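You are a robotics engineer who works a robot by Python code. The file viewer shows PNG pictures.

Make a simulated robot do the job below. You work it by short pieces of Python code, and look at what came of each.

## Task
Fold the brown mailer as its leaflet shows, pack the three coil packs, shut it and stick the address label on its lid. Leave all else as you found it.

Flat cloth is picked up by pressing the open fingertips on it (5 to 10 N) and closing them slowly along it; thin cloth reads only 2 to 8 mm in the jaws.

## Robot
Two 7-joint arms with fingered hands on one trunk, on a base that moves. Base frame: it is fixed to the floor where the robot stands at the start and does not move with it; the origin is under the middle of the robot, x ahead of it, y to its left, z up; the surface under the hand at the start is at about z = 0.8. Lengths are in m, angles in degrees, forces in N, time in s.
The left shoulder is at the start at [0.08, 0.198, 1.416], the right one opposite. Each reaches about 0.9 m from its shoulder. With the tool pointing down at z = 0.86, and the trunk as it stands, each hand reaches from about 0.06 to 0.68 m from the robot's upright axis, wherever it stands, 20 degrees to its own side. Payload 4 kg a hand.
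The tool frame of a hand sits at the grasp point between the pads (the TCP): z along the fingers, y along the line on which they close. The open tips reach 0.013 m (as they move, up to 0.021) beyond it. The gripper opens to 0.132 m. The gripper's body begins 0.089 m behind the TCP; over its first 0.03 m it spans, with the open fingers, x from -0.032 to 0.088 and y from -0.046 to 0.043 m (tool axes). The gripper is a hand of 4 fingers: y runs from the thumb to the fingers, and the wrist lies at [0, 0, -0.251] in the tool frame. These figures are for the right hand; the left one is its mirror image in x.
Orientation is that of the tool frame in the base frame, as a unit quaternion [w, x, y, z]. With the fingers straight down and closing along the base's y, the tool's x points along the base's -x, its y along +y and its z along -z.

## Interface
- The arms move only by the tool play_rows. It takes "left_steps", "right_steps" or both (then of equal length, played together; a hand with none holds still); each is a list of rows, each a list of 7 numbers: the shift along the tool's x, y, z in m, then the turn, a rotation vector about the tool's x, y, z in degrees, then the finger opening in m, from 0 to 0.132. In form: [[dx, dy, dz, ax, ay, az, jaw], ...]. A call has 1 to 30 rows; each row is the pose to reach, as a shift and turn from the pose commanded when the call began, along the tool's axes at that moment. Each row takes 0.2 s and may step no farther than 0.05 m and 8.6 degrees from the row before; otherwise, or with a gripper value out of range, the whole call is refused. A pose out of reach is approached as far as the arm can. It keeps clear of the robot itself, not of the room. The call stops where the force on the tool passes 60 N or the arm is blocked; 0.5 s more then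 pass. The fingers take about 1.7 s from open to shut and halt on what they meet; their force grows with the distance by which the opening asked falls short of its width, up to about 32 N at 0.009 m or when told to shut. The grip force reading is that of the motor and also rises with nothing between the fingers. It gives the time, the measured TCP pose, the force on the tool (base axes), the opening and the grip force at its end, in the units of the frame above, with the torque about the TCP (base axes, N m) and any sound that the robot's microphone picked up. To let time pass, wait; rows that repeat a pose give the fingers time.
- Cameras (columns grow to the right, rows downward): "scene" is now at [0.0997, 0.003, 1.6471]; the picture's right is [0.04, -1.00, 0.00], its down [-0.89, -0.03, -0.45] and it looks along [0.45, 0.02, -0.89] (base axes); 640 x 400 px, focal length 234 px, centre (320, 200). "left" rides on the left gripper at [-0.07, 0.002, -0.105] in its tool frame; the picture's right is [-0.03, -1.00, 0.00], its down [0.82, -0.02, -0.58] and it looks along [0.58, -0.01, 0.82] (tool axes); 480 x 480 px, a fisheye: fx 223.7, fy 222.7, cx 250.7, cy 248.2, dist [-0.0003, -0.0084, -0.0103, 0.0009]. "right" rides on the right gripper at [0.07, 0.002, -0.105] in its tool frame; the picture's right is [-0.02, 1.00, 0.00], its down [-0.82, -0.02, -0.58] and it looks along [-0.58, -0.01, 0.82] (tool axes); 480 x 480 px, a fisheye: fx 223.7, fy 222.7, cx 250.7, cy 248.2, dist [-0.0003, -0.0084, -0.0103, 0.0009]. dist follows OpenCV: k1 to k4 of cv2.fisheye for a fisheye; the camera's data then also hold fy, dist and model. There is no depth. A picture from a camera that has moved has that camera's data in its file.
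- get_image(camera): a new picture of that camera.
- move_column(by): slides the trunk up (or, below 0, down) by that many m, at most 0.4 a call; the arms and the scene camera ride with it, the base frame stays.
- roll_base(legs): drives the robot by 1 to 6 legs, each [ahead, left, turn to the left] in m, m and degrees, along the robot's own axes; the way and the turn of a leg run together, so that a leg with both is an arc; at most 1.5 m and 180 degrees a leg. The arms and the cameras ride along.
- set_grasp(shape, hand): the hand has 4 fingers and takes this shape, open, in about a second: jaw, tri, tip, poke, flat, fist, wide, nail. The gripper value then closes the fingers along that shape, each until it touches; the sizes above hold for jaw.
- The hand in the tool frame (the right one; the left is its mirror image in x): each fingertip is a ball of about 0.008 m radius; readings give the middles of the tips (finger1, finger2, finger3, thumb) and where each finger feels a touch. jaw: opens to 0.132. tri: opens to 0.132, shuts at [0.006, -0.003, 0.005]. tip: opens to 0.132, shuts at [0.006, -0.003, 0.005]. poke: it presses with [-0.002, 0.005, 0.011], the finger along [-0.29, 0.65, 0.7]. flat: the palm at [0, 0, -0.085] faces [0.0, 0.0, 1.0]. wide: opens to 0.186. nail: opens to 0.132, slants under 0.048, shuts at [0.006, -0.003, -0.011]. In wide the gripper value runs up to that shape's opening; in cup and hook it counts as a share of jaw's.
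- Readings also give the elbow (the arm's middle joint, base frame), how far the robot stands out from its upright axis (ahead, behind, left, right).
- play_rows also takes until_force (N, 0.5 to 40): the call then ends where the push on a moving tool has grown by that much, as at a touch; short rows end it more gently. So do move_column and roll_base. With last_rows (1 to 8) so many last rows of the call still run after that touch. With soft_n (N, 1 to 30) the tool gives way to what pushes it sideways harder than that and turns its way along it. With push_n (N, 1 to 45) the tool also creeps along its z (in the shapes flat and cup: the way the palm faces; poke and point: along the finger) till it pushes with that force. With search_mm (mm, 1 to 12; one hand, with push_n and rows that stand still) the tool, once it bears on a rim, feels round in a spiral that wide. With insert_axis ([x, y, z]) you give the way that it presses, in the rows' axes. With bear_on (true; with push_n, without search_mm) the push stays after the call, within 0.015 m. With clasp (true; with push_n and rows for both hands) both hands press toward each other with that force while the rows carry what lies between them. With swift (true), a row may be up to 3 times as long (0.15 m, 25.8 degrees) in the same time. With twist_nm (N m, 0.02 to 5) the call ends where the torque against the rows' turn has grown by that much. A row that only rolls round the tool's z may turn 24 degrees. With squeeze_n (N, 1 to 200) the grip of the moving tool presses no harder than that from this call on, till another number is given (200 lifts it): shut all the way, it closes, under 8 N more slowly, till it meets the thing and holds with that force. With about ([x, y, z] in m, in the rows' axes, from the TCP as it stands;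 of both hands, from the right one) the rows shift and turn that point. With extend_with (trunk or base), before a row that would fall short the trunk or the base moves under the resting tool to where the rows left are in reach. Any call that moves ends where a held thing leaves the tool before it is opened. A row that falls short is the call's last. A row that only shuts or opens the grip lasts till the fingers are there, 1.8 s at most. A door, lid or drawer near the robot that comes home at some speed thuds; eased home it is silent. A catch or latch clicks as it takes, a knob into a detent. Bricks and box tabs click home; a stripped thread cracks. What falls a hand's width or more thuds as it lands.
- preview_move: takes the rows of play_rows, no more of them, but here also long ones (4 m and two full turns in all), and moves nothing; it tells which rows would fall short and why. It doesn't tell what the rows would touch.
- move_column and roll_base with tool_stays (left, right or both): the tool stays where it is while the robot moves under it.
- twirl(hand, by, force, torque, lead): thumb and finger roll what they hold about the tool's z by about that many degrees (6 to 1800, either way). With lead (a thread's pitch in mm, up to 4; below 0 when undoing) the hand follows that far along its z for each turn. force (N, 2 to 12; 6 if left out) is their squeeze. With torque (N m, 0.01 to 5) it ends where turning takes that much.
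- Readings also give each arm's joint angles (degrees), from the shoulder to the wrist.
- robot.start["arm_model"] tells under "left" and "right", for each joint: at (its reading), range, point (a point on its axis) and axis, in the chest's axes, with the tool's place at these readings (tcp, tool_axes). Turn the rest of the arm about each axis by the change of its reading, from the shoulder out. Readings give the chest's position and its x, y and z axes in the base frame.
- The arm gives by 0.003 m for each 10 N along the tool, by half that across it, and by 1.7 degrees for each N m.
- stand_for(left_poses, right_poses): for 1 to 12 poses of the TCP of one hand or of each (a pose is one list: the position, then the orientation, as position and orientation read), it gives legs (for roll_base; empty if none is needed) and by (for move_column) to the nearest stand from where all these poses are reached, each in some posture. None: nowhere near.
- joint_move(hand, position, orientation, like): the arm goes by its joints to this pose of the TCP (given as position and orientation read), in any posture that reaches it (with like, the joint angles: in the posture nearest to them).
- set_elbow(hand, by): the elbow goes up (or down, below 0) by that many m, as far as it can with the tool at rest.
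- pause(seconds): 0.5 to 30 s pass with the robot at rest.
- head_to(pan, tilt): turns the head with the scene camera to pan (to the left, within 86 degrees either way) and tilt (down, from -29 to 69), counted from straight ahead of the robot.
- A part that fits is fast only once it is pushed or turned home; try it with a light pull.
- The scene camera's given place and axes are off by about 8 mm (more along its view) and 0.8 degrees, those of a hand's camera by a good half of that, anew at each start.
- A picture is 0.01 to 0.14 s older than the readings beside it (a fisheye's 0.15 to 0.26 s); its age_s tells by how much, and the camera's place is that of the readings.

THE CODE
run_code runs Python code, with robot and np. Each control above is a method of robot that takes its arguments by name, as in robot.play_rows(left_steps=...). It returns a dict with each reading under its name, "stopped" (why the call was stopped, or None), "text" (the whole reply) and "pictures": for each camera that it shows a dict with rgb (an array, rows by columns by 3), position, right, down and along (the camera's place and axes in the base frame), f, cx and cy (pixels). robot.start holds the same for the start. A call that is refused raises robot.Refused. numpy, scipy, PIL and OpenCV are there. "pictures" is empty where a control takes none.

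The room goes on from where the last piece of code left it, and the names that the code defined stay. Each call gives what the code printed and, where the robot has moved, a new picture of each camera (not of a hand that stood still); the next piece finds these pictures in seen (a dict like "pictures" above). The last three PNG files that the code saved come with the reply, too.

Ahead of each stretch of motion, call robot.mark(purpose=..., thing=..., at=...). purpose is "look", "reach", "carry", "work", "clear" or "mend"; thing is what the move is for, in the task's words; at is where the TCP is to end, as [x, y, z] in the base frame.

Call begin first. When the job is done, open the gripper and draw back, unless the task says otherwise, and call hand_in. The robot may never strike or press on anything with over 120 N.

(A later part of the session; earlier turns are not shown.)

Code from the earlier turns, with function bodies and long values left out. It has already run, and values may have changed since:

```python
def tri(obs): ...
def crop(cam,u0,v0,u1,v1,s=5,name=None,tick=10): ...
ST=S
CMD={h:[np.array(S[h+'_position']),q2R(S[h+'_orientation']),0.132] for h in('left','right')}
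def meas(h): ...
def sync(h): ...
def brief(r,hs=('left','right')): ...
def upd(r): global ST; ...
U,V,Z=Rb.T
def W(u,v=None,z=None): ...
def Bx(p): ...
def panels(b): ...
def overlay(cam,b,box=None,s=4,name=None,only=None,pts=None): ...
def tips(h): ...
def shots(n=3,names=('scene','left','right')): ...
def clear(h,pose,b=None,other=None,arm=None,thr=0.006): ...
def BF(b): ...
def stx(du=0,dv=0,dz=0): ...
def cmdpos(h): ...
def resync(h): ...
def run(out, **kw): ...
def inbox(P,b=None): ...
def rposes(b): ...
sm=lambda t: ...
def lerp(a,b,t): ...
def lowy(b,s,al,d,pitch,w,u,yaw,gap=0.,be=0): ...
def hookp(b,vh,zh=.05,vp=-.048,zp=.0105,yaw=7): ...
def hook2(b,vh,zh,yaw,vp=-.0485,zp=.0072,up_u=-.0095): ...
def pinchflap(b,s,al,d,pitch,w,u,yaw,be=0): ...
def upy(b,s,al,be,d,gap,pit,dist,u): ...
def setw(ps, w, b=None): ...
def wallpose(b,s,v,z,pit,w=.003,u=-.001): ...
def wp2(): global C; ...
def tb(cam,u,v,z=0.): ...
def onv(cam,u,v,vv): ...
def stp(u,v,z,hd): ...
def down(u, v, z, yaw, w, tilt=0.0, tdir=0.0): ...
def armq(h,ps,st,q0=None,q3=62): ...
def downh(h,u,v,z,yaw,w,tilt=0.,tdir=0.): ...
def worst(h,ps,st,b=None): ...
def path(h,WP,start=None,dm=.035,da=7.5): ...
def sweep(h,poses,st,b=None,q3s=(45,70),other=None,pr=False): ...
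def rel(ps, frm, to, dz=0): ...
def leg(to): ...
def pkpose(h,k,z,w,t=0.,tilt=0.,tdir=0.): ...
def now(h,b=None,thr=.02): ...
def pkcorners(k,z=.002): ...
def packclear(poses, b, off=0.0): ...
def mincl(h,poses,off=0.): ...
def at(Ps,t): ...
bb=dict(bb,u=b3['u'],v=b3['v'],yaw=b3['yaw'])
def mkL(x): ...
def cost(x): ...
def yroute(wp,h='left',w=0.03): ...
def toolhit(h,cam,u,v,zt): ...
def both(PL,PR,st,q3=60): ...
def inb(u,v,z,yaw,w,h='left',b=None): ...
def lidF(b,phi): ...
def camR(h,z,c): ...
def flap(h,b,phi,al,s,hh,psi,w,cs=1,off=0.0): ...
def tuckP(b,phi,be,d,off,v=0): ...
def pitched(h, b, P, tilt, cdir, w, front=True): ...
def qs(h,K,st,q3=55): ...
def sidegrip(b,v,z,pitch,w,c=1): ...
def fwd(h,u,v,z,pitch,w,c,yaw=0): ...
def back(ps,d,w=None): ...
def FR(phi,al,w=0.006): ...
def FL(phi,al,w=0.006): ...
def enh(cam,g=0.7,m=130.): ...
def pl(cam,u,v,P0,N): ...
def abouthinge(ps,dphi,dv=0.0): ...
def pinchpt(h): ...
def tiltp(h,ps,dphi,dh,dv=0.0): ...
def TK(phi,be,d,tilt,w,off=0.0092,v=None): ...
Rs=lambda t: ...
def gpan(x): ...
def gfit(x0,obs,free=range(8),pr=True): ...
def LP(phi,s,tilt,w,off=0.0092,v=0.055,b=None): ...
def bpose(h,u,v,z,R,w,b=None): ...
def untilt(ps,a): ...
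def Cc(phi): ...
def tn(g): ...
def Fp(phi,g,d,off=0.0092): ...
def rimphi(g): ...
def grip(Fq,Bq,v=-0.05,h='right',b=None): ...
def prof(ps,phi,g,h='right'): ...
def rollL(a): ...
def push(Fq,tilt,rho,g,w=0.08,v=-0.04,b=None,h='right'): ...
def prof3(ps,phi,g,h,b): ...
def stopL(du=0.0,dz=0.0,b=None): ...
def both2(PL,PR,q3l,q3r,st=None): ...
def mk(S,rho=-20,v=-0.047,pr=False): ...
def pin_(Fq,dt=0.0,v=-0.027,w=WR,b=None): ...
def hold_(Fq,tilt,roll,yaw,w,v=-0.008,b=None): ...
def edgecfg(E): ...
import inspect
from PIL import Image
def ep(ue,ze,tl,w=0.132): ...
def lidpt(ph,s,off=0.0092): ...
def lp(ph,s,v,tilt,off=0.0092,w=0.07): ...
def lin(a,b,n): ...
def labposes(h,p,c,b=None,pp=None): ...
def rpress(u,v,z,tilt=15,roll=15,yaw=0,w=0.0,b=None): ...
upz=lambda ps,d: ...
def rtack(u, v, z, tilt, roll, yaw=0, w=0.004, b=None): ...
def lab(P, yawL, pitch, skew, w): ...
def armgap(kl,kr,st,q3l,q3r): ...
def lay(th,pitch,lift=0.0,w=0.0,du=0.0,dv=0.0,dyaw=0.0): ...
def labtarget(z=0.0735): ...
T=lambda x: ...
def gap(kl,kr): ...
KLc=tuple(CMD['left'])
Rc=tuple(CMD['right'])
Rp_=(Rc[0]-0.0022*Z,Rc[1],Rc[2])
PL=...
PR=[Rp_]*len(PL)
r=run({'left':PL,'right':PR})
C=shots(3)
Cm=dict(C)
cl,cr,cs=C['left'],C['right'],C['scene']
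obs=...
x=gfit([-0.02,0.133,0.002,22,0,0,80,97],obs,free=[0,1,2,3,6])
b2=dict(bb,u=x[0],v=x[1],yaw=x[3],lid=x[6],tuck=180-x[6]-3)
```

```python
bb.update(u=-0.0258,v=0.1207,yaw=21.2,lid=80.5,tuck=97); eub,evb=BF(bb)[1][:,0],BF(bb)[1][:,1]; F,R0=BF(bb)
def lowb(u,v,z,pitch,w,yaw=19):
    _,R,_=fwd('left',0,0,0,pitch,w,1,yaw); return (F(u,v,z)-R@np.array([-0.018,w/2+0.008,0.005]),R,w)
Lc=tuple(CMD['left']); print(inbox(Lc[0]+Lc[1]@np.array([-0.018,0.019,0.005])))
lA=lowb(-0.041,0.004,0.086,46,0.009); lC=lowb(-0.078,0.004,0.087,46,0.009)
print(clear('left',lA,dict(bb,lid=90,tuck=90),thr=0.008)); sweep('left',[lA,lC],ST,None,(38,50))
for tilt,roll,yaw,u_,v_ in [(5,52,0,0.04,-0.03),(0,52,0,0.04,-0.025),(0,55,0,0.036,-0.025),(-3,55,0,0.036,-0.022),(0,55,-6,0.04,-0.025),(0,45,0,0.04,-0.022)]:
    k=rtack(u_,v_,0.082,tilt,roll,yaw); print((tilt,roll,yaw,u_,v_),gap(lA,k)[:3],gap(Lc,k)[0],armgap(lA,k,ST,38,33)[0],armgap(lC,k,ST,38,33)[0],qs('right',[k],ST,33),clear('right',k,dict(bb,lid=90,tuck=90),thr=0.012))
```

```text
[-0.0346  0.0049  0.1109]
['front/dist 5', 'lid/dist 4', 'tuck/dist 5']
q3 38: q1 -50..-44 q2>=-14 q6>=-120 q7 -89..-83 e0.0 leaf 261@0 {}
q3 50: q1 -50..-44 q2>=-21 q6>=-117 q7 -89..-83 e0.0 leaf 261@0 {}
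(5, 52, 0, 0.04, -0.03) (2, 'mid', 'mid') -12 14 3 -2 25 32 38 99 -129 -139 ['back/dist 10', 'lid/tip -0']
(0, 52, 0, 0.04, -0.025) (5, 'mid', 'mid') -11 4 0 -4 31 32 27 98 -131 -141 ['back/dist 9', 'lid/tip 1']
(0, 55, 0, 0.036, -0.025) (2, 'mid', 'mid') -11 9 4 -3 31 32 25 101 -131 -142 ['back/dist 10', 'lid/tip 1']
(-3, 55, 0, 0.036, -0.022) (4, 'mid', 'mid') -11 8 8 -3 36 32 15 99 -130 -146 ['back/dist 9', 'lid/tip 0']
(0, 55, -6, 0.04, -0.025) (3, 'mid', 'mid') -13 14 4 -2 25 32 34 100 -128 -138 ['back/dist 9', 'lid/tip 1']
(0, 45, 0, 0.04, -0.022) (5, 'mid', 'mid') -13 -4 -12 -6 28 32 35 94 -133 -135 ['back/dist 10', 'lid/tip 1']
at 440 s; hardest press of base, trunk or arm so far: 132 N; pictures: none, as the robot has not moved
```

```python
bs=dict(bb,lid=90,tuck=90)
for pl_,yl in [(52,15.7),(56,12),(50,10)]:
  lA=lowb(-0.041,0.004,0.085,pl_,0.009,yl); lC=lowb(-0.074,0.004,0.086,pl_,0.009,yl)
  print(pl_,yl,clear('left',lA,bs,thr=0.008),qs('left',[lA,lC],ST,42))
  for tilt,roll,yaw,u_,v_ in [(8,55,-6,0.06,-0.03),(4,55,-6,0.056,-0.03),(6,60,-6,0.056,-0.03),(10,60,-6,0.06,-0.03)]:
    k=rtack(u_,v_,0.082,tilt,roll,yaw); print('  ',(tilt,roll,yaw,u_,v_),gap(lA,k)[:3],armgap(lA,k,ST,38,33)[0],armgap(lC,k,ST,38,33)[0],qs('right',[k],ST,33),clear('right',k,bs,thr=0.012))
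print(armgap(Lc,tuple(CMD['right']),ST,38,32))
```

```text
52 15.7 ['front/dist 6', 'lid/tip 4', 'tuck/dist 5'] -41 -13 41 91 8 -118 -93 | -46 -15 41 94 9 -122 -87
   (8, 55, -6, 0.06, -0.03) (15, 'mid', 'mid') 45 29 -2 21 32 41 95 -118 -141 ['back/tip 1', 'lid/tip -0']
   (4, 55, -6, 0.056, -0.03) (14, 'mid', 'mid') 37 23 -2 25 32 35 97 -122 -141 ['back/tip 2', 'lid/tip 0']
   (6, 60, -6, 0.056, -0.03) (12, 'mid', 'mid') 45 30 0 24 32 34 100 -119 -144 ['back/tip 2', 'lid/tip -0']
   (10, 60, -6, 0.06, -0.03) (13, 'mid', 'mid') 54 37 0 20 32 40 99 -115 -144 ['back/tip 1', 'lid/tip -0']
56 12 ['front/dist 6', 'lid/tip 4', 'tuck/dist 7'] -38 -12 41 92 15 -120 -97 | -43 -14 41 95 16 -124 -91
   (8, 55, -6, 0.06, -0.03) (14, 'mid', 'mid') 63 45 -2 21 32 41 95 -118 -141 ['back/tip 1', 'lid/tip -0']
   (4, 55, -6, 0.056, -0.03) (13, 'mid', 'mid') 54 38 -2 25 32 35 97 -122 -141 ['back/tip 2', 'lid/tip 0']
   (6, 60, -6, 0.056, -0.03) (11, 'mid', 'mid') 62 46 0 24 32 34 100 -119 -144 ['back/tip 2', 'lid/tip -0']
   (10, 60, -6, 0.06, -0.03) (12, 'mid', 'mid') 72 54 0 20 32 40 99 -115 -144 ['back/tip 1', 'lid/tip -0']
50 10 ['front/dist 4', 'lid/tip 4', 'tuck/dist 5'] -41 -16 41 94 6 -111 -101 | -46 -19 41 97 6 -115 -95
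   (8, 55, -6, 0.06, -0.03) (20, 'mid', 'mid') 53 39 -2 21 32 41 95 -118 -141 ['back/tip 1', 'lid/tip -0']
   (4, 55, -6, 0.056, -0.03) (19, 'mid', 'mid') 46 34 -2 25 32 35 97 -122 -141 ['back/tip 2', 'lid/tip 0']
   (6, 60, -6, 0.056, -0.03) (17, 'mid', 'mid') 54 41 0 24 32 34 100 -119 -144 ['back/tip 2', 'lid/tip -0']
   (10, 60, -6, 0.06, -0.03) (18, 'dist', 'mid') 61 46 0 20 32 40 99 -115 -144 ['back/tip 1', 'lid/tip -0']
(48, 25)
at 440 s; hardest press of base, trunk or arm so far: 132 N; pictures: none, as the robot has not moved
```

```python
lA=lowb(-0.041,0.004,0.085,53,0.009,15)
Rc=tuple(CMD['right'])
kk=lambda z:rtack(0.054,-0.03,z,6,56,-6)
PL=lin(Lc,lA,4)+[lA]*5
PR=[(Rc[0]+0.005*Z,Rc[1],Rc[2]),(Rc[0]+0.011*Z,Rc[1],Rc[2])]; PR+=lin(PR[-1],kk(0.090),2)+[kk(0.084),kk(0.080),kk(0.0765),kk(0.0765),kk(0.0765)]
print([gap(a,b_)[0] for a,b_ in zip(PL,PR)],[armgap(a,b_,ST,38,33)[0] for a,b_ in zip(PL[::2],PR[::2])])
robot.mark(purpose='mend',thing="shut the lifted lid and hold the mailer down at the label",at=[float(x) for x in PR[-1][0]])
r=run({'left':PL,'right':PR})
print([inbox(t).round(4).tolist() for t in tips('left')]); print([inbox(t).round(4).tolist() for t in tips('right')])
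C=shots(2)
crop(C['left'],100,20,400,340,s=3,name='c1.png',tick=20)
crop(C['right'],200,120,470,300,s=4,name='c2.png',tick=20)
```

```text
[27, 31, 20, 11, 10, 10, 10, 10, 10] [45, 45, 49, 48, 48]
t 442.0 stopped: None
  left p [0.3308 0.0493 0.8951] err [-0.3  0.5 -1.4] 0.5 F [2.9, -0.9, -0.6] T [-0.04, -0.03, -0.01] w 0.0118 g 11.1 q [ -41.  -10.   36.   96.   11. -120.  -94.]
  right p [0.4115 0.0906 0.9025] err [ 1.  -1.8  8.3] 0.8 F [-4.0, -0.5, 15.8] T [-0.12, 0.24, -0.01] w 0.0031 g 0.1 q [  -2.   22.   38.   34.   97. -119. -144.]
  * left_mean force [2.18, -1.1, 0.06]
  * left_touch [[-0.0165, 0.0005, -0.0007], [0.0178, 0.0003, 0.0013], [0.0187, -0.0002, 0.0023], [-0.0195, 0.0002, 0.0016]]
  * right_mean force [-4.3, 0.01, 15.14]
  * right_touch [[0.0231, 0.01, 0.0145], None, None, None]
  * left joints allow a turn about the tool's z of [70.0, -260.0]
  * right joints allow a turn about the tool's z of [330.0, -30.0]
  * hardest press of base, trunk or arm so far 132 N
  * stops so far 4
[[-0.0396, 0.0047, 0.09], [-0.0413, -0.0316, 0.0897], [-0.0307, -0.0322, 0.0973], [-0.0268, 0.0033, 0.0982]]
[[0.0439, -0.0292, 0.0835], [0.0466, -0.0099, 0.1143], [0.066, -0.0139, 0.1153], [0.0636, -0.0333, 0.086]]
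at 442 s; hardest press of base, trunk or arm so far: 132 N; pictures: scene, right, left, c1.png, c2.png
```

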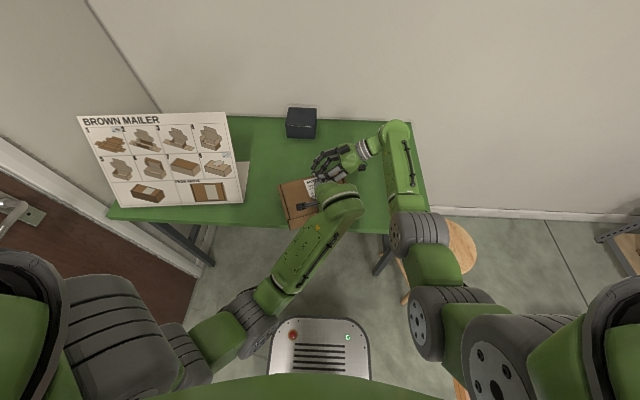

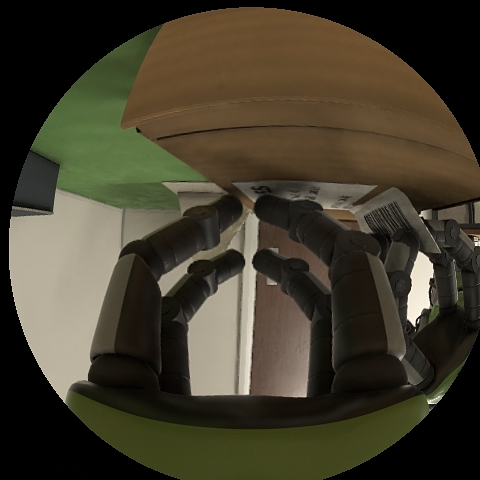

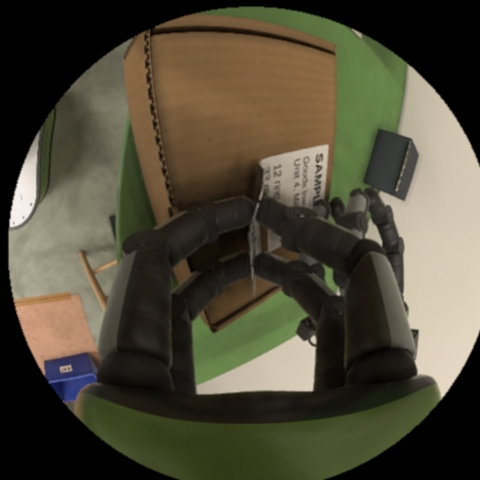

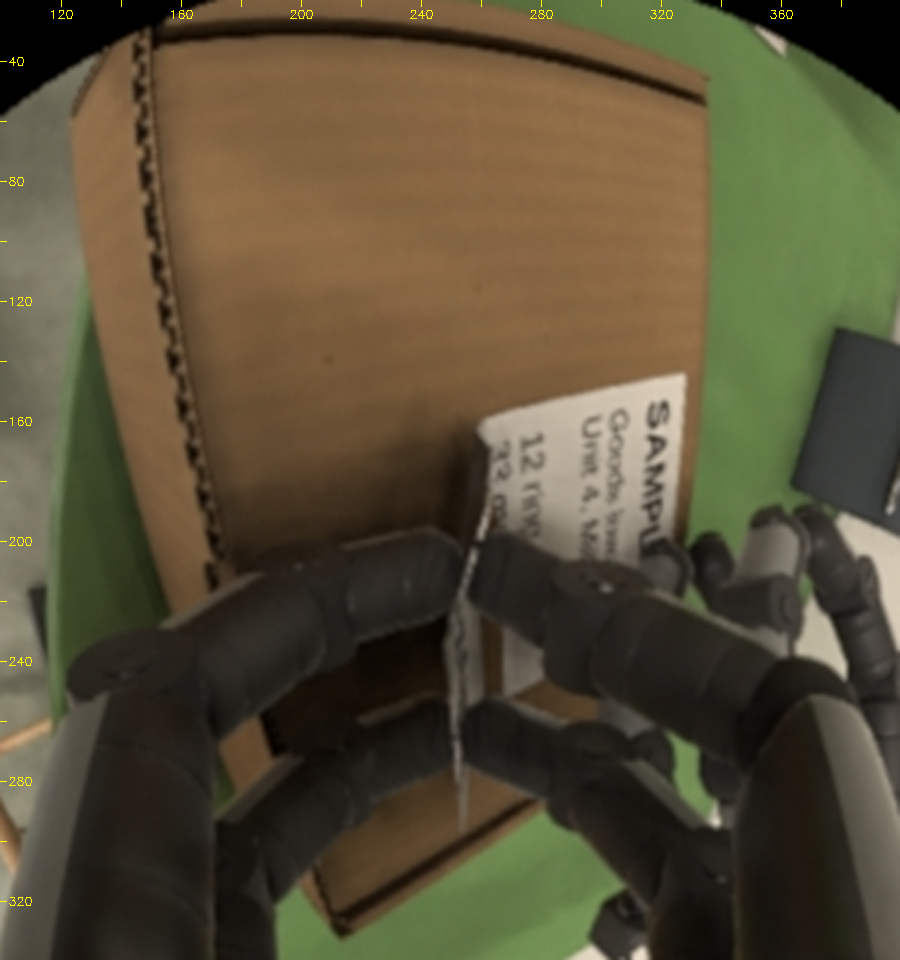

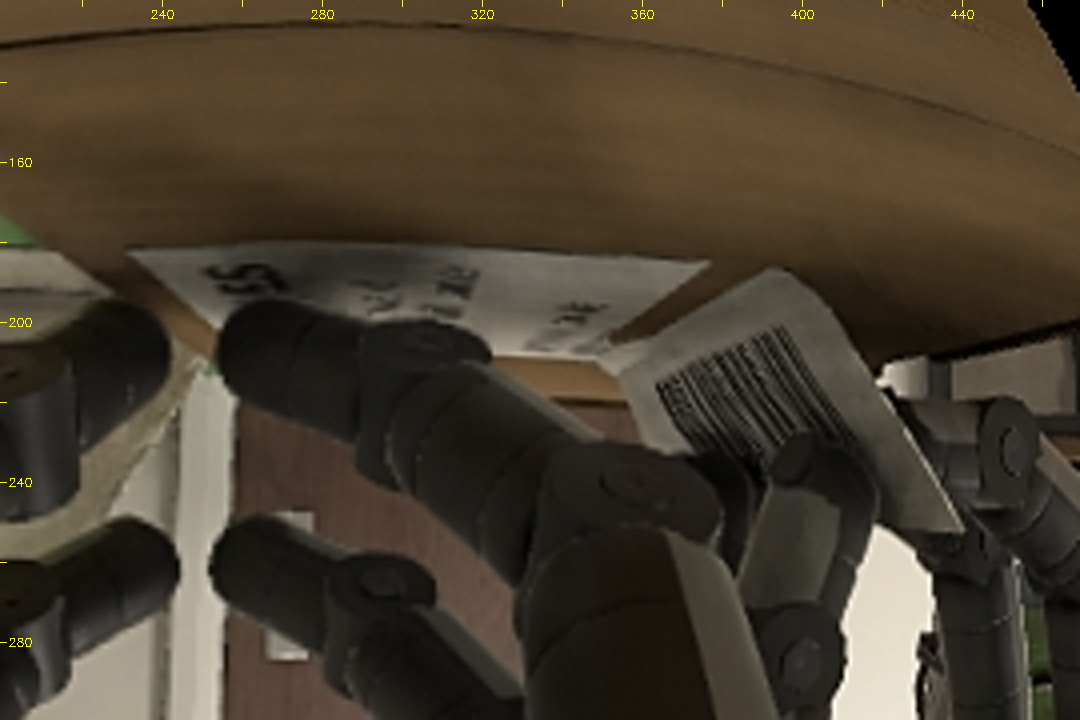

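```python
C=shots(4); Cn=dict(C)
crop(C['right'],320,165,450,275,s=8,name='c1.png',tick=10)
crop(C['left'],225,135,345,305,s=6,name='c2.png',tick=10)
crop(Cm['right'],330,195,460,305,s=8,name='c3.png',tick=10)
print(r['text'][:900]); print(r.keys())
```

```text
t: 442.0
left_position: [0.3308, 0.0493, 0.8951]
left_orientation: [-0.275, 0.815, -0.482, 0.164]
left_wrist_force: [2.9, -0.9, -0.6]
left_mean force: [2.18, -1.1, 0.06]
left_ft_torque: [-0.04, -0.03, -0.01]
left_gripper_width: 0.0118
left_grip_force: 11.1
left_shape: jaw
left_fingertips: [[-0.0183, 0.0075, 0.0006], [0.018, 0.0061, 0.0022], [0.0175, -0.0069, 0.0026], [-0.0182, -0.0077, 0.0019]]
left_touch: [[-0.0165, 0.0005, -0.0007], [0.0178, 0.0003, 0.0013], [0.0187, -0.0002, 0.0023], [-0.0195, 0.0002, 0.0016]]
left_joint angles: [-41.0, -9.9, 35.7, 96.0, 10.6, -120.1, -93.8]
left_elbow: [-0.052, 0.1021, 0.9655]
right_position: [0.4115, 0.0906, 0.9025]
right_orientation: [-0.285, 0.745, -0.468, -0.38]
right_wrist_force: [-4.0, -0.5, 15.8]
right_mean force: [-4.3, 0.01, 15.14]
right_ft_torque: [-0.12, 0.24, -0.01]
right_gripper_width: 0.0031
right_grip_force: 0.1
right_shape: wide
right
dict_keys(['stopped', 'text', 't', 'left_position', 'left_orientation', 'left_wrist_force', 'left_mean force', 'left_ft_torque', 'left_gripper_width', 'left_grip_force', 'left_shape', 'left_fingertips', 'left_touch', 'left_joint angles', 'left_elbow', 'right_position', 'right_orientation', 'right_wrist_force', 'right_mean force', 'right_ft_torque', 'right_gripper_width', 'right_grip_force', 'right_shape', 'right_fingertips', 'right_touch', 'right_joint angles', 'right_elbow', "left joints allow a turn about the tool's z of", "right joints allow a turn about the tool's z of", 'trunk travel left (down, up)', 'robot x, y, heading',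 'stands out', 'chest position', 'chest axes', 'head pan, tilt', 'hardest press of base, trunk or arm so far', 'stops so far', 'pictures'])
at 442 s; hardest press of base, trunk or arm so far: 132 N; pictures: c1.png, c2.png, c3.png
```

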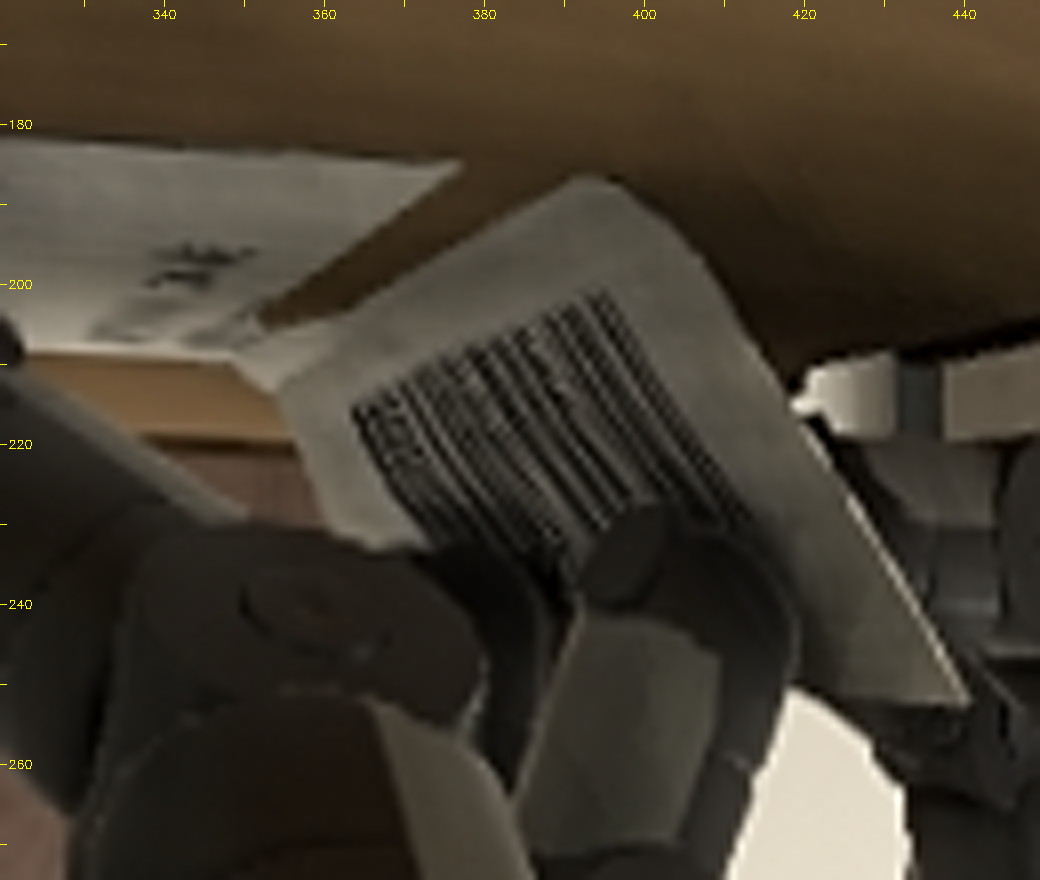

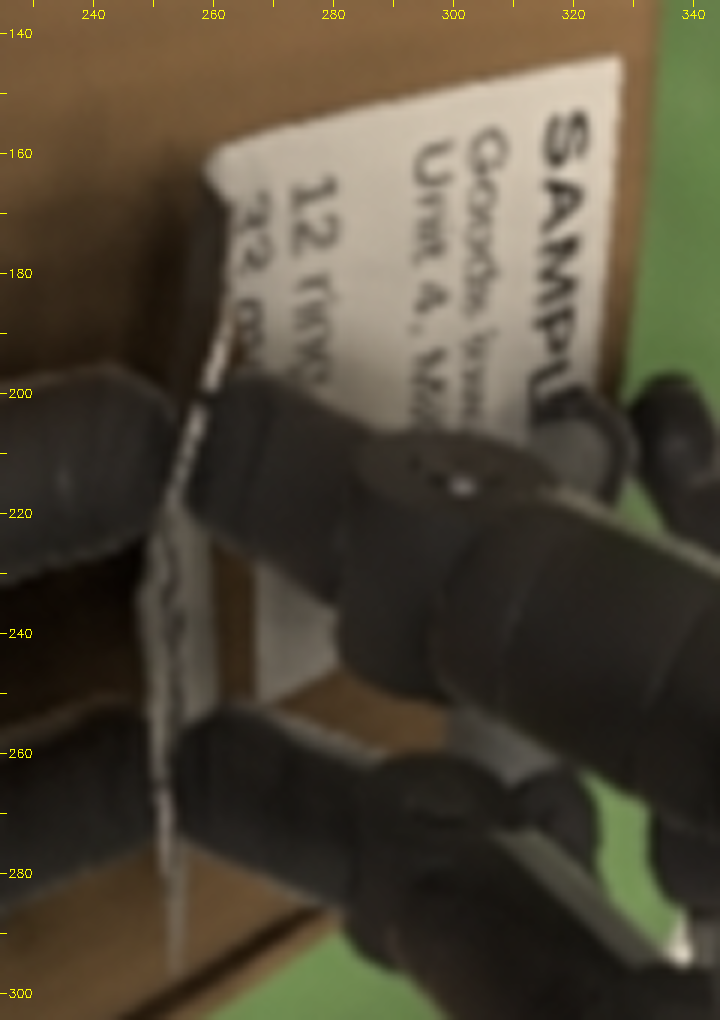

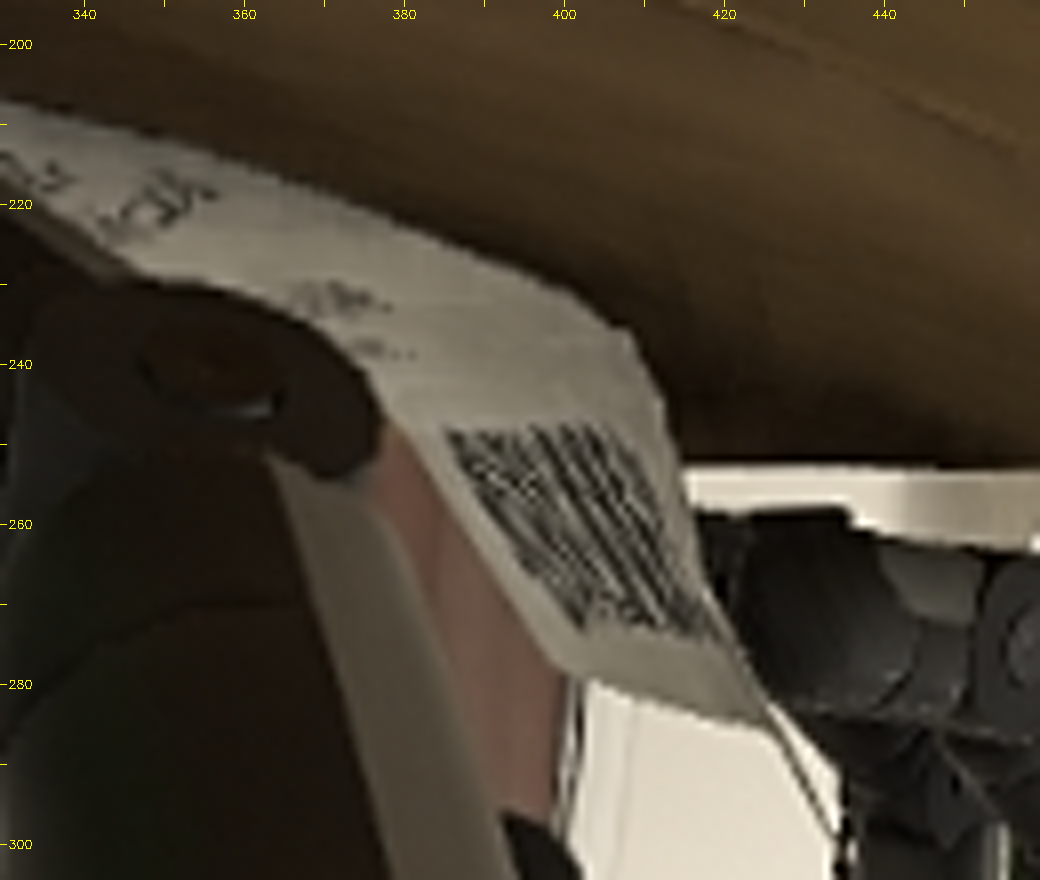

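```python
cr,cl=C['right'],C['left']
for z_ in (0.075,0.077):
  print('z',z_)
  for nm_,uv in [('FR',(231,182)),('main end R',(377,185)),('main end apex',(351,204)),('left edge',(348,209)),('tab low R',(392,186)),('tab low L',(358,205)),('row33',(345,205)),('row12',(343,197))]:
    print('  ',nm_,inbox(pl(cr,uv[0],uv[1]-2,W(0,0,z_),Z)).round(4))
  for nm_,uv in [('FL',(328,144)),('fold L',(259,160)),('main end R',(267,251.5)),('main end mid',(266.5,225)),('tab low R',(260.5,251)),('tab low mid',(260,222))]:
    print('  L',nm_,inbox(pl(cl,uv[0]+3,uv[1]+2,W(0,0,z_),Z)).round(4))
vR=inbox(pl(cr,377,183,W(0,0,0.075),Z))[1]
for nm_,uv in [('tab low R',(392,186)),('bend',(402,193)),('NR',(440.5,252.5))]:
    print(nm_,inbox(pl(cr,uv[0],uv[1]-2,F(0,vR,0),evb)).round(4))
q,res=tri([(cr,440.5,250.5),(cl,253.5+3,297+2)]); print('NR tri',inbox(q).round(4),res)
q,res=tri([(cr,392,184),(cl,260.5+3,251+2)]); print('tab low R tri',inbox(q).round(4),res)
q,res=tri([(cr,377,183),(cl,267+3,251.5+2)]); print('main end R tri',inbox(q).round(4),res)
```

```text
z 0.075
   FR [ 0.0599 -0.0436  0.075 ]
   main end R [-0.0091 -0.0496  0.075 ]
   main end apex [-0.0086  0.0002  0.075 ]
   left edge [-0.0113  0.0204  0.075 ]
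   tab low R [-0.0163 -0.0511  0.075 ]
   tab low L [-0.014   0.0016  0.075 ]
   row33 [-0.0056  0.0054  0.075 ]
   row12 [ 0.0009 -0.0187  0.075 ]
  L FL [0.0587 0.0231 0.075 ]
  L fold L [-0.0142  0.0231  0.075 ]
  L main end R [-0.0092 -0.0508  0.075 ]
  L main end mid [-0.0094 -0.0259  0.075 ]
  L tab low R [-0.0157 -0.0466  0.075 ]
  L tab low mid [-0.0153 -0.0207  0.075 ]
z 0.077
   FR [ 0.0577 -0.0506  0.077 ]
   main end R [-0.0066 -0.0562  0.077 ]
   main end apex [-0.0062 -0.0098  0.077 ]
   left edge [-0.0086  0.009   0.077 ]
   tab low R [-0.0132 -0.0576  0.077 ]
   tab low L [-0.0112 -0.0084  0.077 ]
   row33 [-0.0033 -0.0049  0.077 ]
   row12 [ 0.0028 -0.0274  0.077 ]
  L FL [0.0556 0.0239 0.077 ]
  L fold L [-0.0158  0.0239  0.077 ]
  L main end R [-0.011  -0.0486  0.077 ]
  L main end mid [-0.0112 -0.0241  0.077 ]
  L tab low R [-0.0174 -0.0444  0.077 ]
  L tab low mid [-0.017  -0.0191  0.077 ]
tab low R [-0.017  -0.0496  0.0745]
bend [-0.0223 -0.0496  0.0772]
NR [-0.0466 -0.0496  0.1034]
NR tri [-0.0457 -0.0504  0.1033] [array([-0.4, -0.2]), array([-0.1,  0.3])]
tab low R tri [-0.0165 -0.0476  0.0744] [array([-2.4,  0.5]), array([-1.3,  1.1])]
main end R tri [-0.009  -0.0506  0.0752] [array([ 0.6, -0.2]), array([ 0.3, -0.2])]
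at 442 s; hardest press of base, trunk or arm so far: 132 N; pictures: none, as the robot has not moved
```

```python
Lc=tuple(CMD['left'])
l1=lowb(-0.043,0.004,0.0865,53,0.018,15); l2=lowb(-0.078,0.004,0.0865,53,0.018,15)
PL=[(Lc[0],Lc[1],0.014),l1]+lin(l1,l2,9)
print([gap(a,tuple(CMD['right']))[0] for a in PL[:3]],armgap(l2,tuple(CMD['right']),ST,36,38),clear('left',l1,bs),clear('left',l2,bs))
robot.mark(purpose='mend',thing="slide the left fingers off the label's sticky end",at=[float(x) for x in l2[0]])
r=run({'left':PL+[PL[-1]]*2},until_force=9)
print([inbox(t).round(4).tolist() for t in tips('left')]); print(r['left_fingertips'])
C=shots(2)
crop(C['left'],140,60,400,340,s=3,name='c1.png',tick=20)
crop(C['right'],200,120,470,300,s=4,name='c2.png',tick=20)
```

```text
[8, 4, 7] (29, 29) ['lid/tip 5'] []
!! stopped in row 6 (left hand): the force on the tool changed by as much as was asked; the commanded pose now lies on the row's line, as far along as the tool got
t 443.7 stopped: stopped in row 6 (left hand): the force on the tool changed by as much as was asked; the commanded pose now lies on the row's line, as far along as the tool got
  left p [0.3266 0.0472 0.8964] err [ 0.5  0.4 -1.7] 0.0 F [1.5, 1.2, -1.1] T [0.01, 0.01, 0.0] w 0.0177 g 0.2 q [ -42.  -10.   36.   96.   11. -122.  -92.]
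  * left_touch [None, [0.0169, -0.0006, 0.0], None, None]
  * right_touch [[0.0224, 0.0043, 0.0136], None, None, None]
  * left joints allow a turn about the tool's z of [80.0, -260.0]
  * hardest press of base, trunk or arm so far 132 N
  * stops so far 4
  * stopped in row 6 (left hand) the force on the tool changed by as much as was asked; the commanded pose now lies on the row's line, as far along as the tool got
[[-0.0458, 0.0048, 0.0909], [-0.0471, -0.0301, 0.0921], [-0.0337, -0.0326, 0.1006], [-0.0301, 0.0027, 0.1007]]
[[-0.0176, 0.009, 0.0002], [0.0173, 0.0064, 0.0004], [0.0184, -0.0096, 0.0019], [-0.0171, -0.0096, 0.002]]
at 444 s; hardest press of base, trunk or arm so far: 132 N; pictures: scene, left, c1.png, c2.png
```

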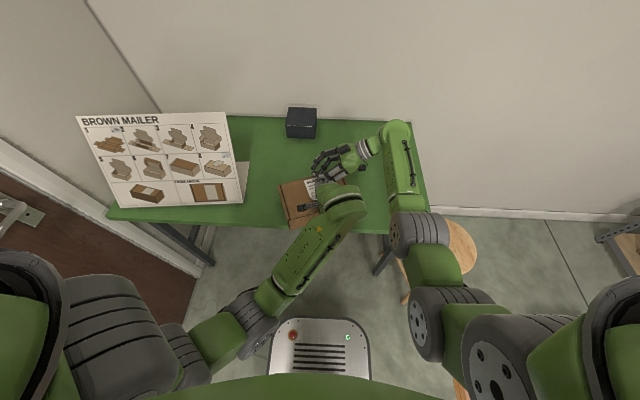

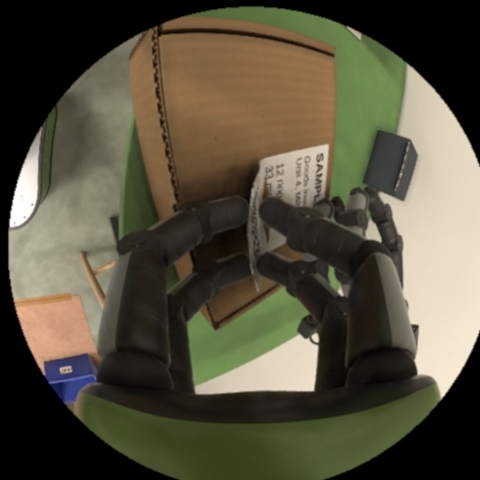

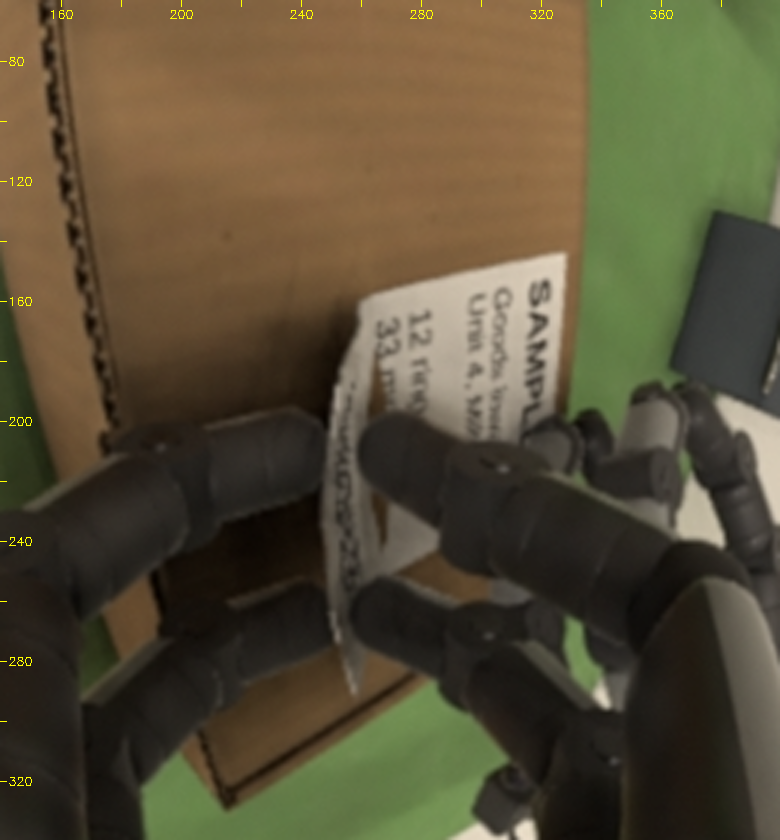

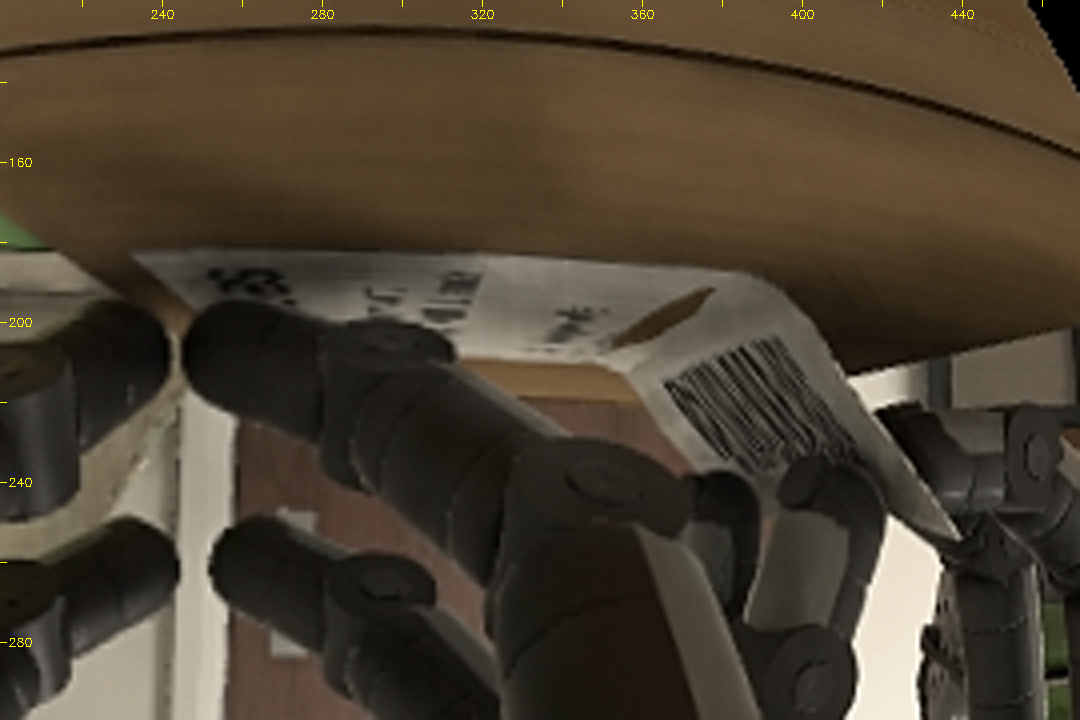

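```python
for pl_ in (70,80,88):
    k=lowb(-0.044,0.004,0.086,pl_,0.03,17); k2=lowb(-0.07,0.004,0.086,pl_,0.03,17)
    print(pl_,[qs('left',[k,k2],ST,q) for q in (36,)],qs('left',[k,k2],stx(0,0,0.07),40),clear('left',k,bs,thr=0.008))
    for tilt,roll,yaw,u_,v_ in [(6,56,-6,0.054,-0.08),(6,56,-6,0.06,-0.07),(10,56,-6,0.04,-0.085)]:
        kr=rtack(u_,v_,0.082,tilt,roll,yaw); print('   ',(u_,v_),gap(k,kr)[:3],armgap(k,kr,ST,36,38)[0],armgap(k2,kr,ST,36,38)[0],qs('right',[kr],ST,38),qs('right',[kr],stx(0,0,0.07),38),clear('right',kr,bs,thr=0.004))
print(ST['right_wrist_force'],[inbox(t).round(4).tolist() for t in tips('right')],ST['right_fingertips'])
print(inbox(CMD['left'][0]+CMD['left'][1]@np.array([-0.018,0.017,0.005])),CMD['left'][2])
```

```text
70 ['-32 1 36 88 41 -145 -81 | -35 0 35 91 44 -149 -75'] -32 -5 40 78 27 -122 -92 | -35 -8 39 81 28 -125 -88 ['lid/tip 5']
    (0.054, -0.08) (21, 'dist', 'dist') 104 86 3 27 37 24 97 -122 -147 3 37 30 2 88 -106 -171 ['back/tip 3', 'lid/tip -0']
    (0.06, -0.07) (17, 'mid', 'mid') 98 80 1 27 37 23 96 -120 -148 1 38 29 2 88 -105 -171 ['back/tip 1', 'lid/tip -0']
    (0.04, -0.085) (17, 'dist', 'dist') 126 113 4 18 37 39 99 -123 -142 4 21 37 20 91 -110 -163 ['lid/tip -0']
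80 ['-27 7 36 80 61 -159 -69 | -30 3 38 83 66 -163 -62'] -27 0 40 71 40 -131 -89 | -30 -2 39 75 42 -134 -85 ['lid/tip 5']
    (0.054, -0.08) (15, 'mid', 'dist') 128 116 3 27 37 24 97 -122 -147 3 37 30 2 88 -106 -171 ['back/tip 3', 'lid/tip -0']
    (0.06, -0.07) (10, 'mid', 'mid') 120 109 1 27 37 23 96 -120 -148 1 38 29 2 88 -105 -171 ['back/tip 1', 'lid/tip -0']
    (0.04, -0.085) (13, 'mid', 'dist') 123 125 4 18 37 39 99 -123 -142 4 21 37 20 91 -110 -163 ['lid/tip -0']
88 ['-24 8 43 67 72 -163 -65 | -27 1 50 66 72 -163 -62'] -24 5 40 63 50 -137 -86 | -27 2 40 68 53 -141 -81 ['lid/tip 5']
    (0.054, -0.08) (11, 'mid', 'dist') 121 124 3 27 37 24 97 -122 -147 3 37 30 2 88 -106 -171 ['back/tip 3', 'lid/tip -0']
    (0.06, -0.07) (5, 'mid', 'dist') 114 116 1 27 37 23 96 -120 -148 1 38 29 2 88 -105 -171 ['back/tip 1', 'lid/tip -0']
    (0.04, -0.085) (10, 'mid', 'dist') 118 124 4 18 37 39 99 -123 -142 4 21 37 20 91 -110 -163 ['lid/tip -0']
[-0.7, 0.2, 0.8] [[0.0486, -0.0304, 0.0835], [0.0488, -0.0096, 0.1135], [0.0682, -0.0136, 0.1143], [0.0654, -0.0331, 0.085]] [[0.0181, 0.0074, 0.0047], [-0.0184, 0.0095, 0.0052], [-0.018, -0.0104, 0.0053], [0.0173, -0.0097, 0.0051]]
[-0.0498  0.0055  0.0839] 0.018
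at 444 s; hardest press of base, trunk or arm so far: 132 N; pictures: none, as the robot has not moved
```

```python
resync('right'); CMD['right'][2]=0.004
Rc=tuple(CMD['right']); Lc=tuple(CMD['left'])
kk=lambda z:rtack(0.04,-0.088,z,12,48,-6)
s4=stx(0,0,0.06)
print(qs('right',[kk(0.08)],s4,36),clear('right',kk(0.082),bs,thr=0.005))
PR=path('right',[(Rc[0]+0.006*Z-0.003*evb,Rc[1],0.004),kk(0.093)],dm=0.02,da=4)
rot=[lowb(-0.047,0.0045,0.0895,60,0.024,16),lowb(-0.049,0.0045,0.088,75,0.028,18),lowb(-0.051,0.0045,0.087,90,0.03,20)]
print([gap(k,kk(0.08))[0] for k in rot],[armgap(k,kk(0.08),s4,40,36)[0] for k in rot],qs('left',rot+[lowb(-0.08,0.0045,0.087,90,0.03,20)],s4,42),clear('left',rot[-1],bs))
```

```text
2 15 35 40 86 -112 -153 ['lid/tip -1']
[23, 17, 14] [82, 110, 101] -37 -12 41 83 14 -115 -94 | -30 -3 42 75 36 -130 -88 | -24 5 41 62 56 -142 -79 | -26 1 42 68 59 -147 -73 ['lid/tip 6']
at 444 s; hardest press of base, trunk or arm so far: 132 N; pictures: scene
```

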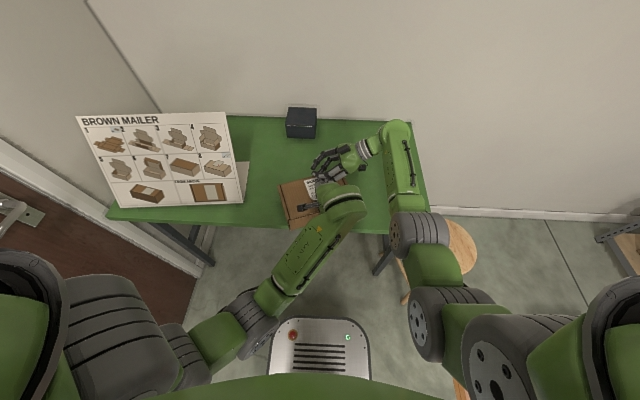

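```python
robot.mark(purpose='mend',thing="hold the mailer down beside the label",at=[float(x) for x in kk(0.078)[0]])
r=run({'right':PR})
r=upd(robot.move_column(by=0.06,tool_stays='both')); print(r['stopped']); brief(r)
for h in ('left','right'): sync(h)
print([(meas(h)[0]-CMD[h][0]).round(4) for h in ('left','right')],[(cmdpos(h)-CMD[h][0]).round(4) for h in ('left','right')])
print([inbox(t).round(4).tolist() for t in tips('left')]); print([inbox(t).round(4).tolist() for t in tips('right')])
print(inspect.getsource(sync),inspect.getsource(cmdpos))
```

```text
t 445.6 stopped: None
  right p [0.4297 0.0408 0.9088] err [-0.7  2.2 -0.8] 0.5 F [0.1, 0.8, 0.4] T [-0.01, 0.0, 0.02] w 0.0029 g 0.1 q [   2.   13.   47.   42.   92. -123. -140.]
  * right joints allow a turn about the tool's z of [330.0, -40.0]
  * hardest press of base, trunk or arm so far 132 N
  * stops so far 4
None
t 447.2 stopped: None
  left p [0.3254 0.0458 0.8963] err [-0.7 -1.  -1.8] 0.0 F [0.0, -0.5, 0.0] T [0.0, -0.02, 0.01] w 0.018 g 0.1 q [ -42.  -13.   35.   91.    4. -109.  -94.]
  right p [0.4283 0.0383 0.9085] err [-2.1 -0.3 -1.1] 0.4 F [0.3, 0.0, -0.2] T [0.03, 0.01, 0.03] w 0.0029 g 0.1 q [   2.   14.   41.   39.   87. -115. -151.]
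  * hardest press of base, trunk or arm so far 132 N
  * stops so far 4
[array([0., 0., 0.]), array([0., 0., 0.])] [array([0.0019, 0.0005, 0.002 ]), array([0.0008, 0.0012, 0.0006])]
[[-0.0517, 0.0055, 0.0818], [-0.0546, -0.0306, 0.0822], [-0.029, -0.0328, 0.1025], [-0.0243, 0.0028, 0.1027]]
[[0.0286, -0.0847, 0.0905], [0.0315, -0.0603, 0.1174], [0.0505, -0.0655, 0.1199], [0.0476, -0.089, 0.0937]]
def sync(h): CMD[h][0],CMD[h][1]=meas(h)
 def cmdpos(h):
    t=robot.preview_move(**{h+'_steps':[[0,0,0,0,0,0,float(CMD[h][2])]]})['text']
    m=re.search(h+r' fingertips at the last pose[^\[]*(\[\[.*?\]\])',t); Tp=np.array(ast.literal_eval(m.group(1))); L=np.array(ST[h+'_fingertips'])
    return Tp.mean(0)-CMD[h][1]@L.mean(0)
at 447 s; hardest press of base, trunk or arm so far: 132 N; pictures: scene, right
```

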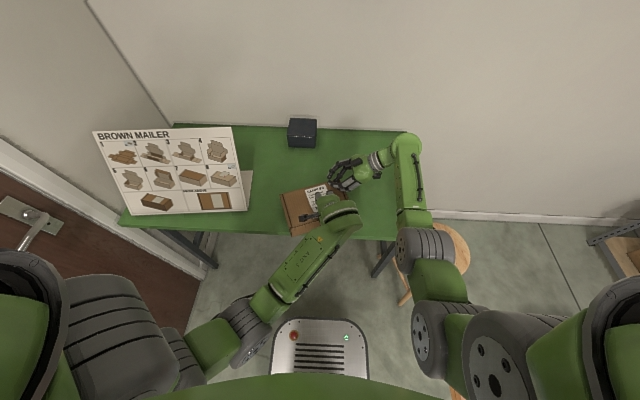

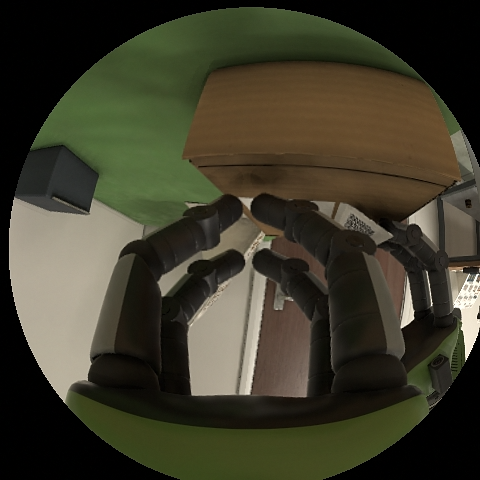

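```python
for h in ('left','right'): resync(h)
C=shots(3); Co=dict(C)
crop(C['left'],180,130,350,310,s=5,name='c1.png',tick=10)
crop(C['right'],300,160,460,280,s=6,name='c2.png',tick=10)
crop(C['left'],100,0,400,350,s=3,name='c3.png',tick=20)
print(ST['left_fingertips'],ST['left_touch'])
```

```text
[[-0.0183, 0.0178, 0.0048], [0.0179, 0.0168, 0.0048], [0.0175, -0.0159, 0.0042], [-0.0184, -0.0168, 0.0049]] [None, [0.0169, -0.0006, 0.0], None, None]
at 447 s; hardest press of base, trunk or arm so far: 132 N; pictures: scene, c1.png, c2.png, c3.png
```

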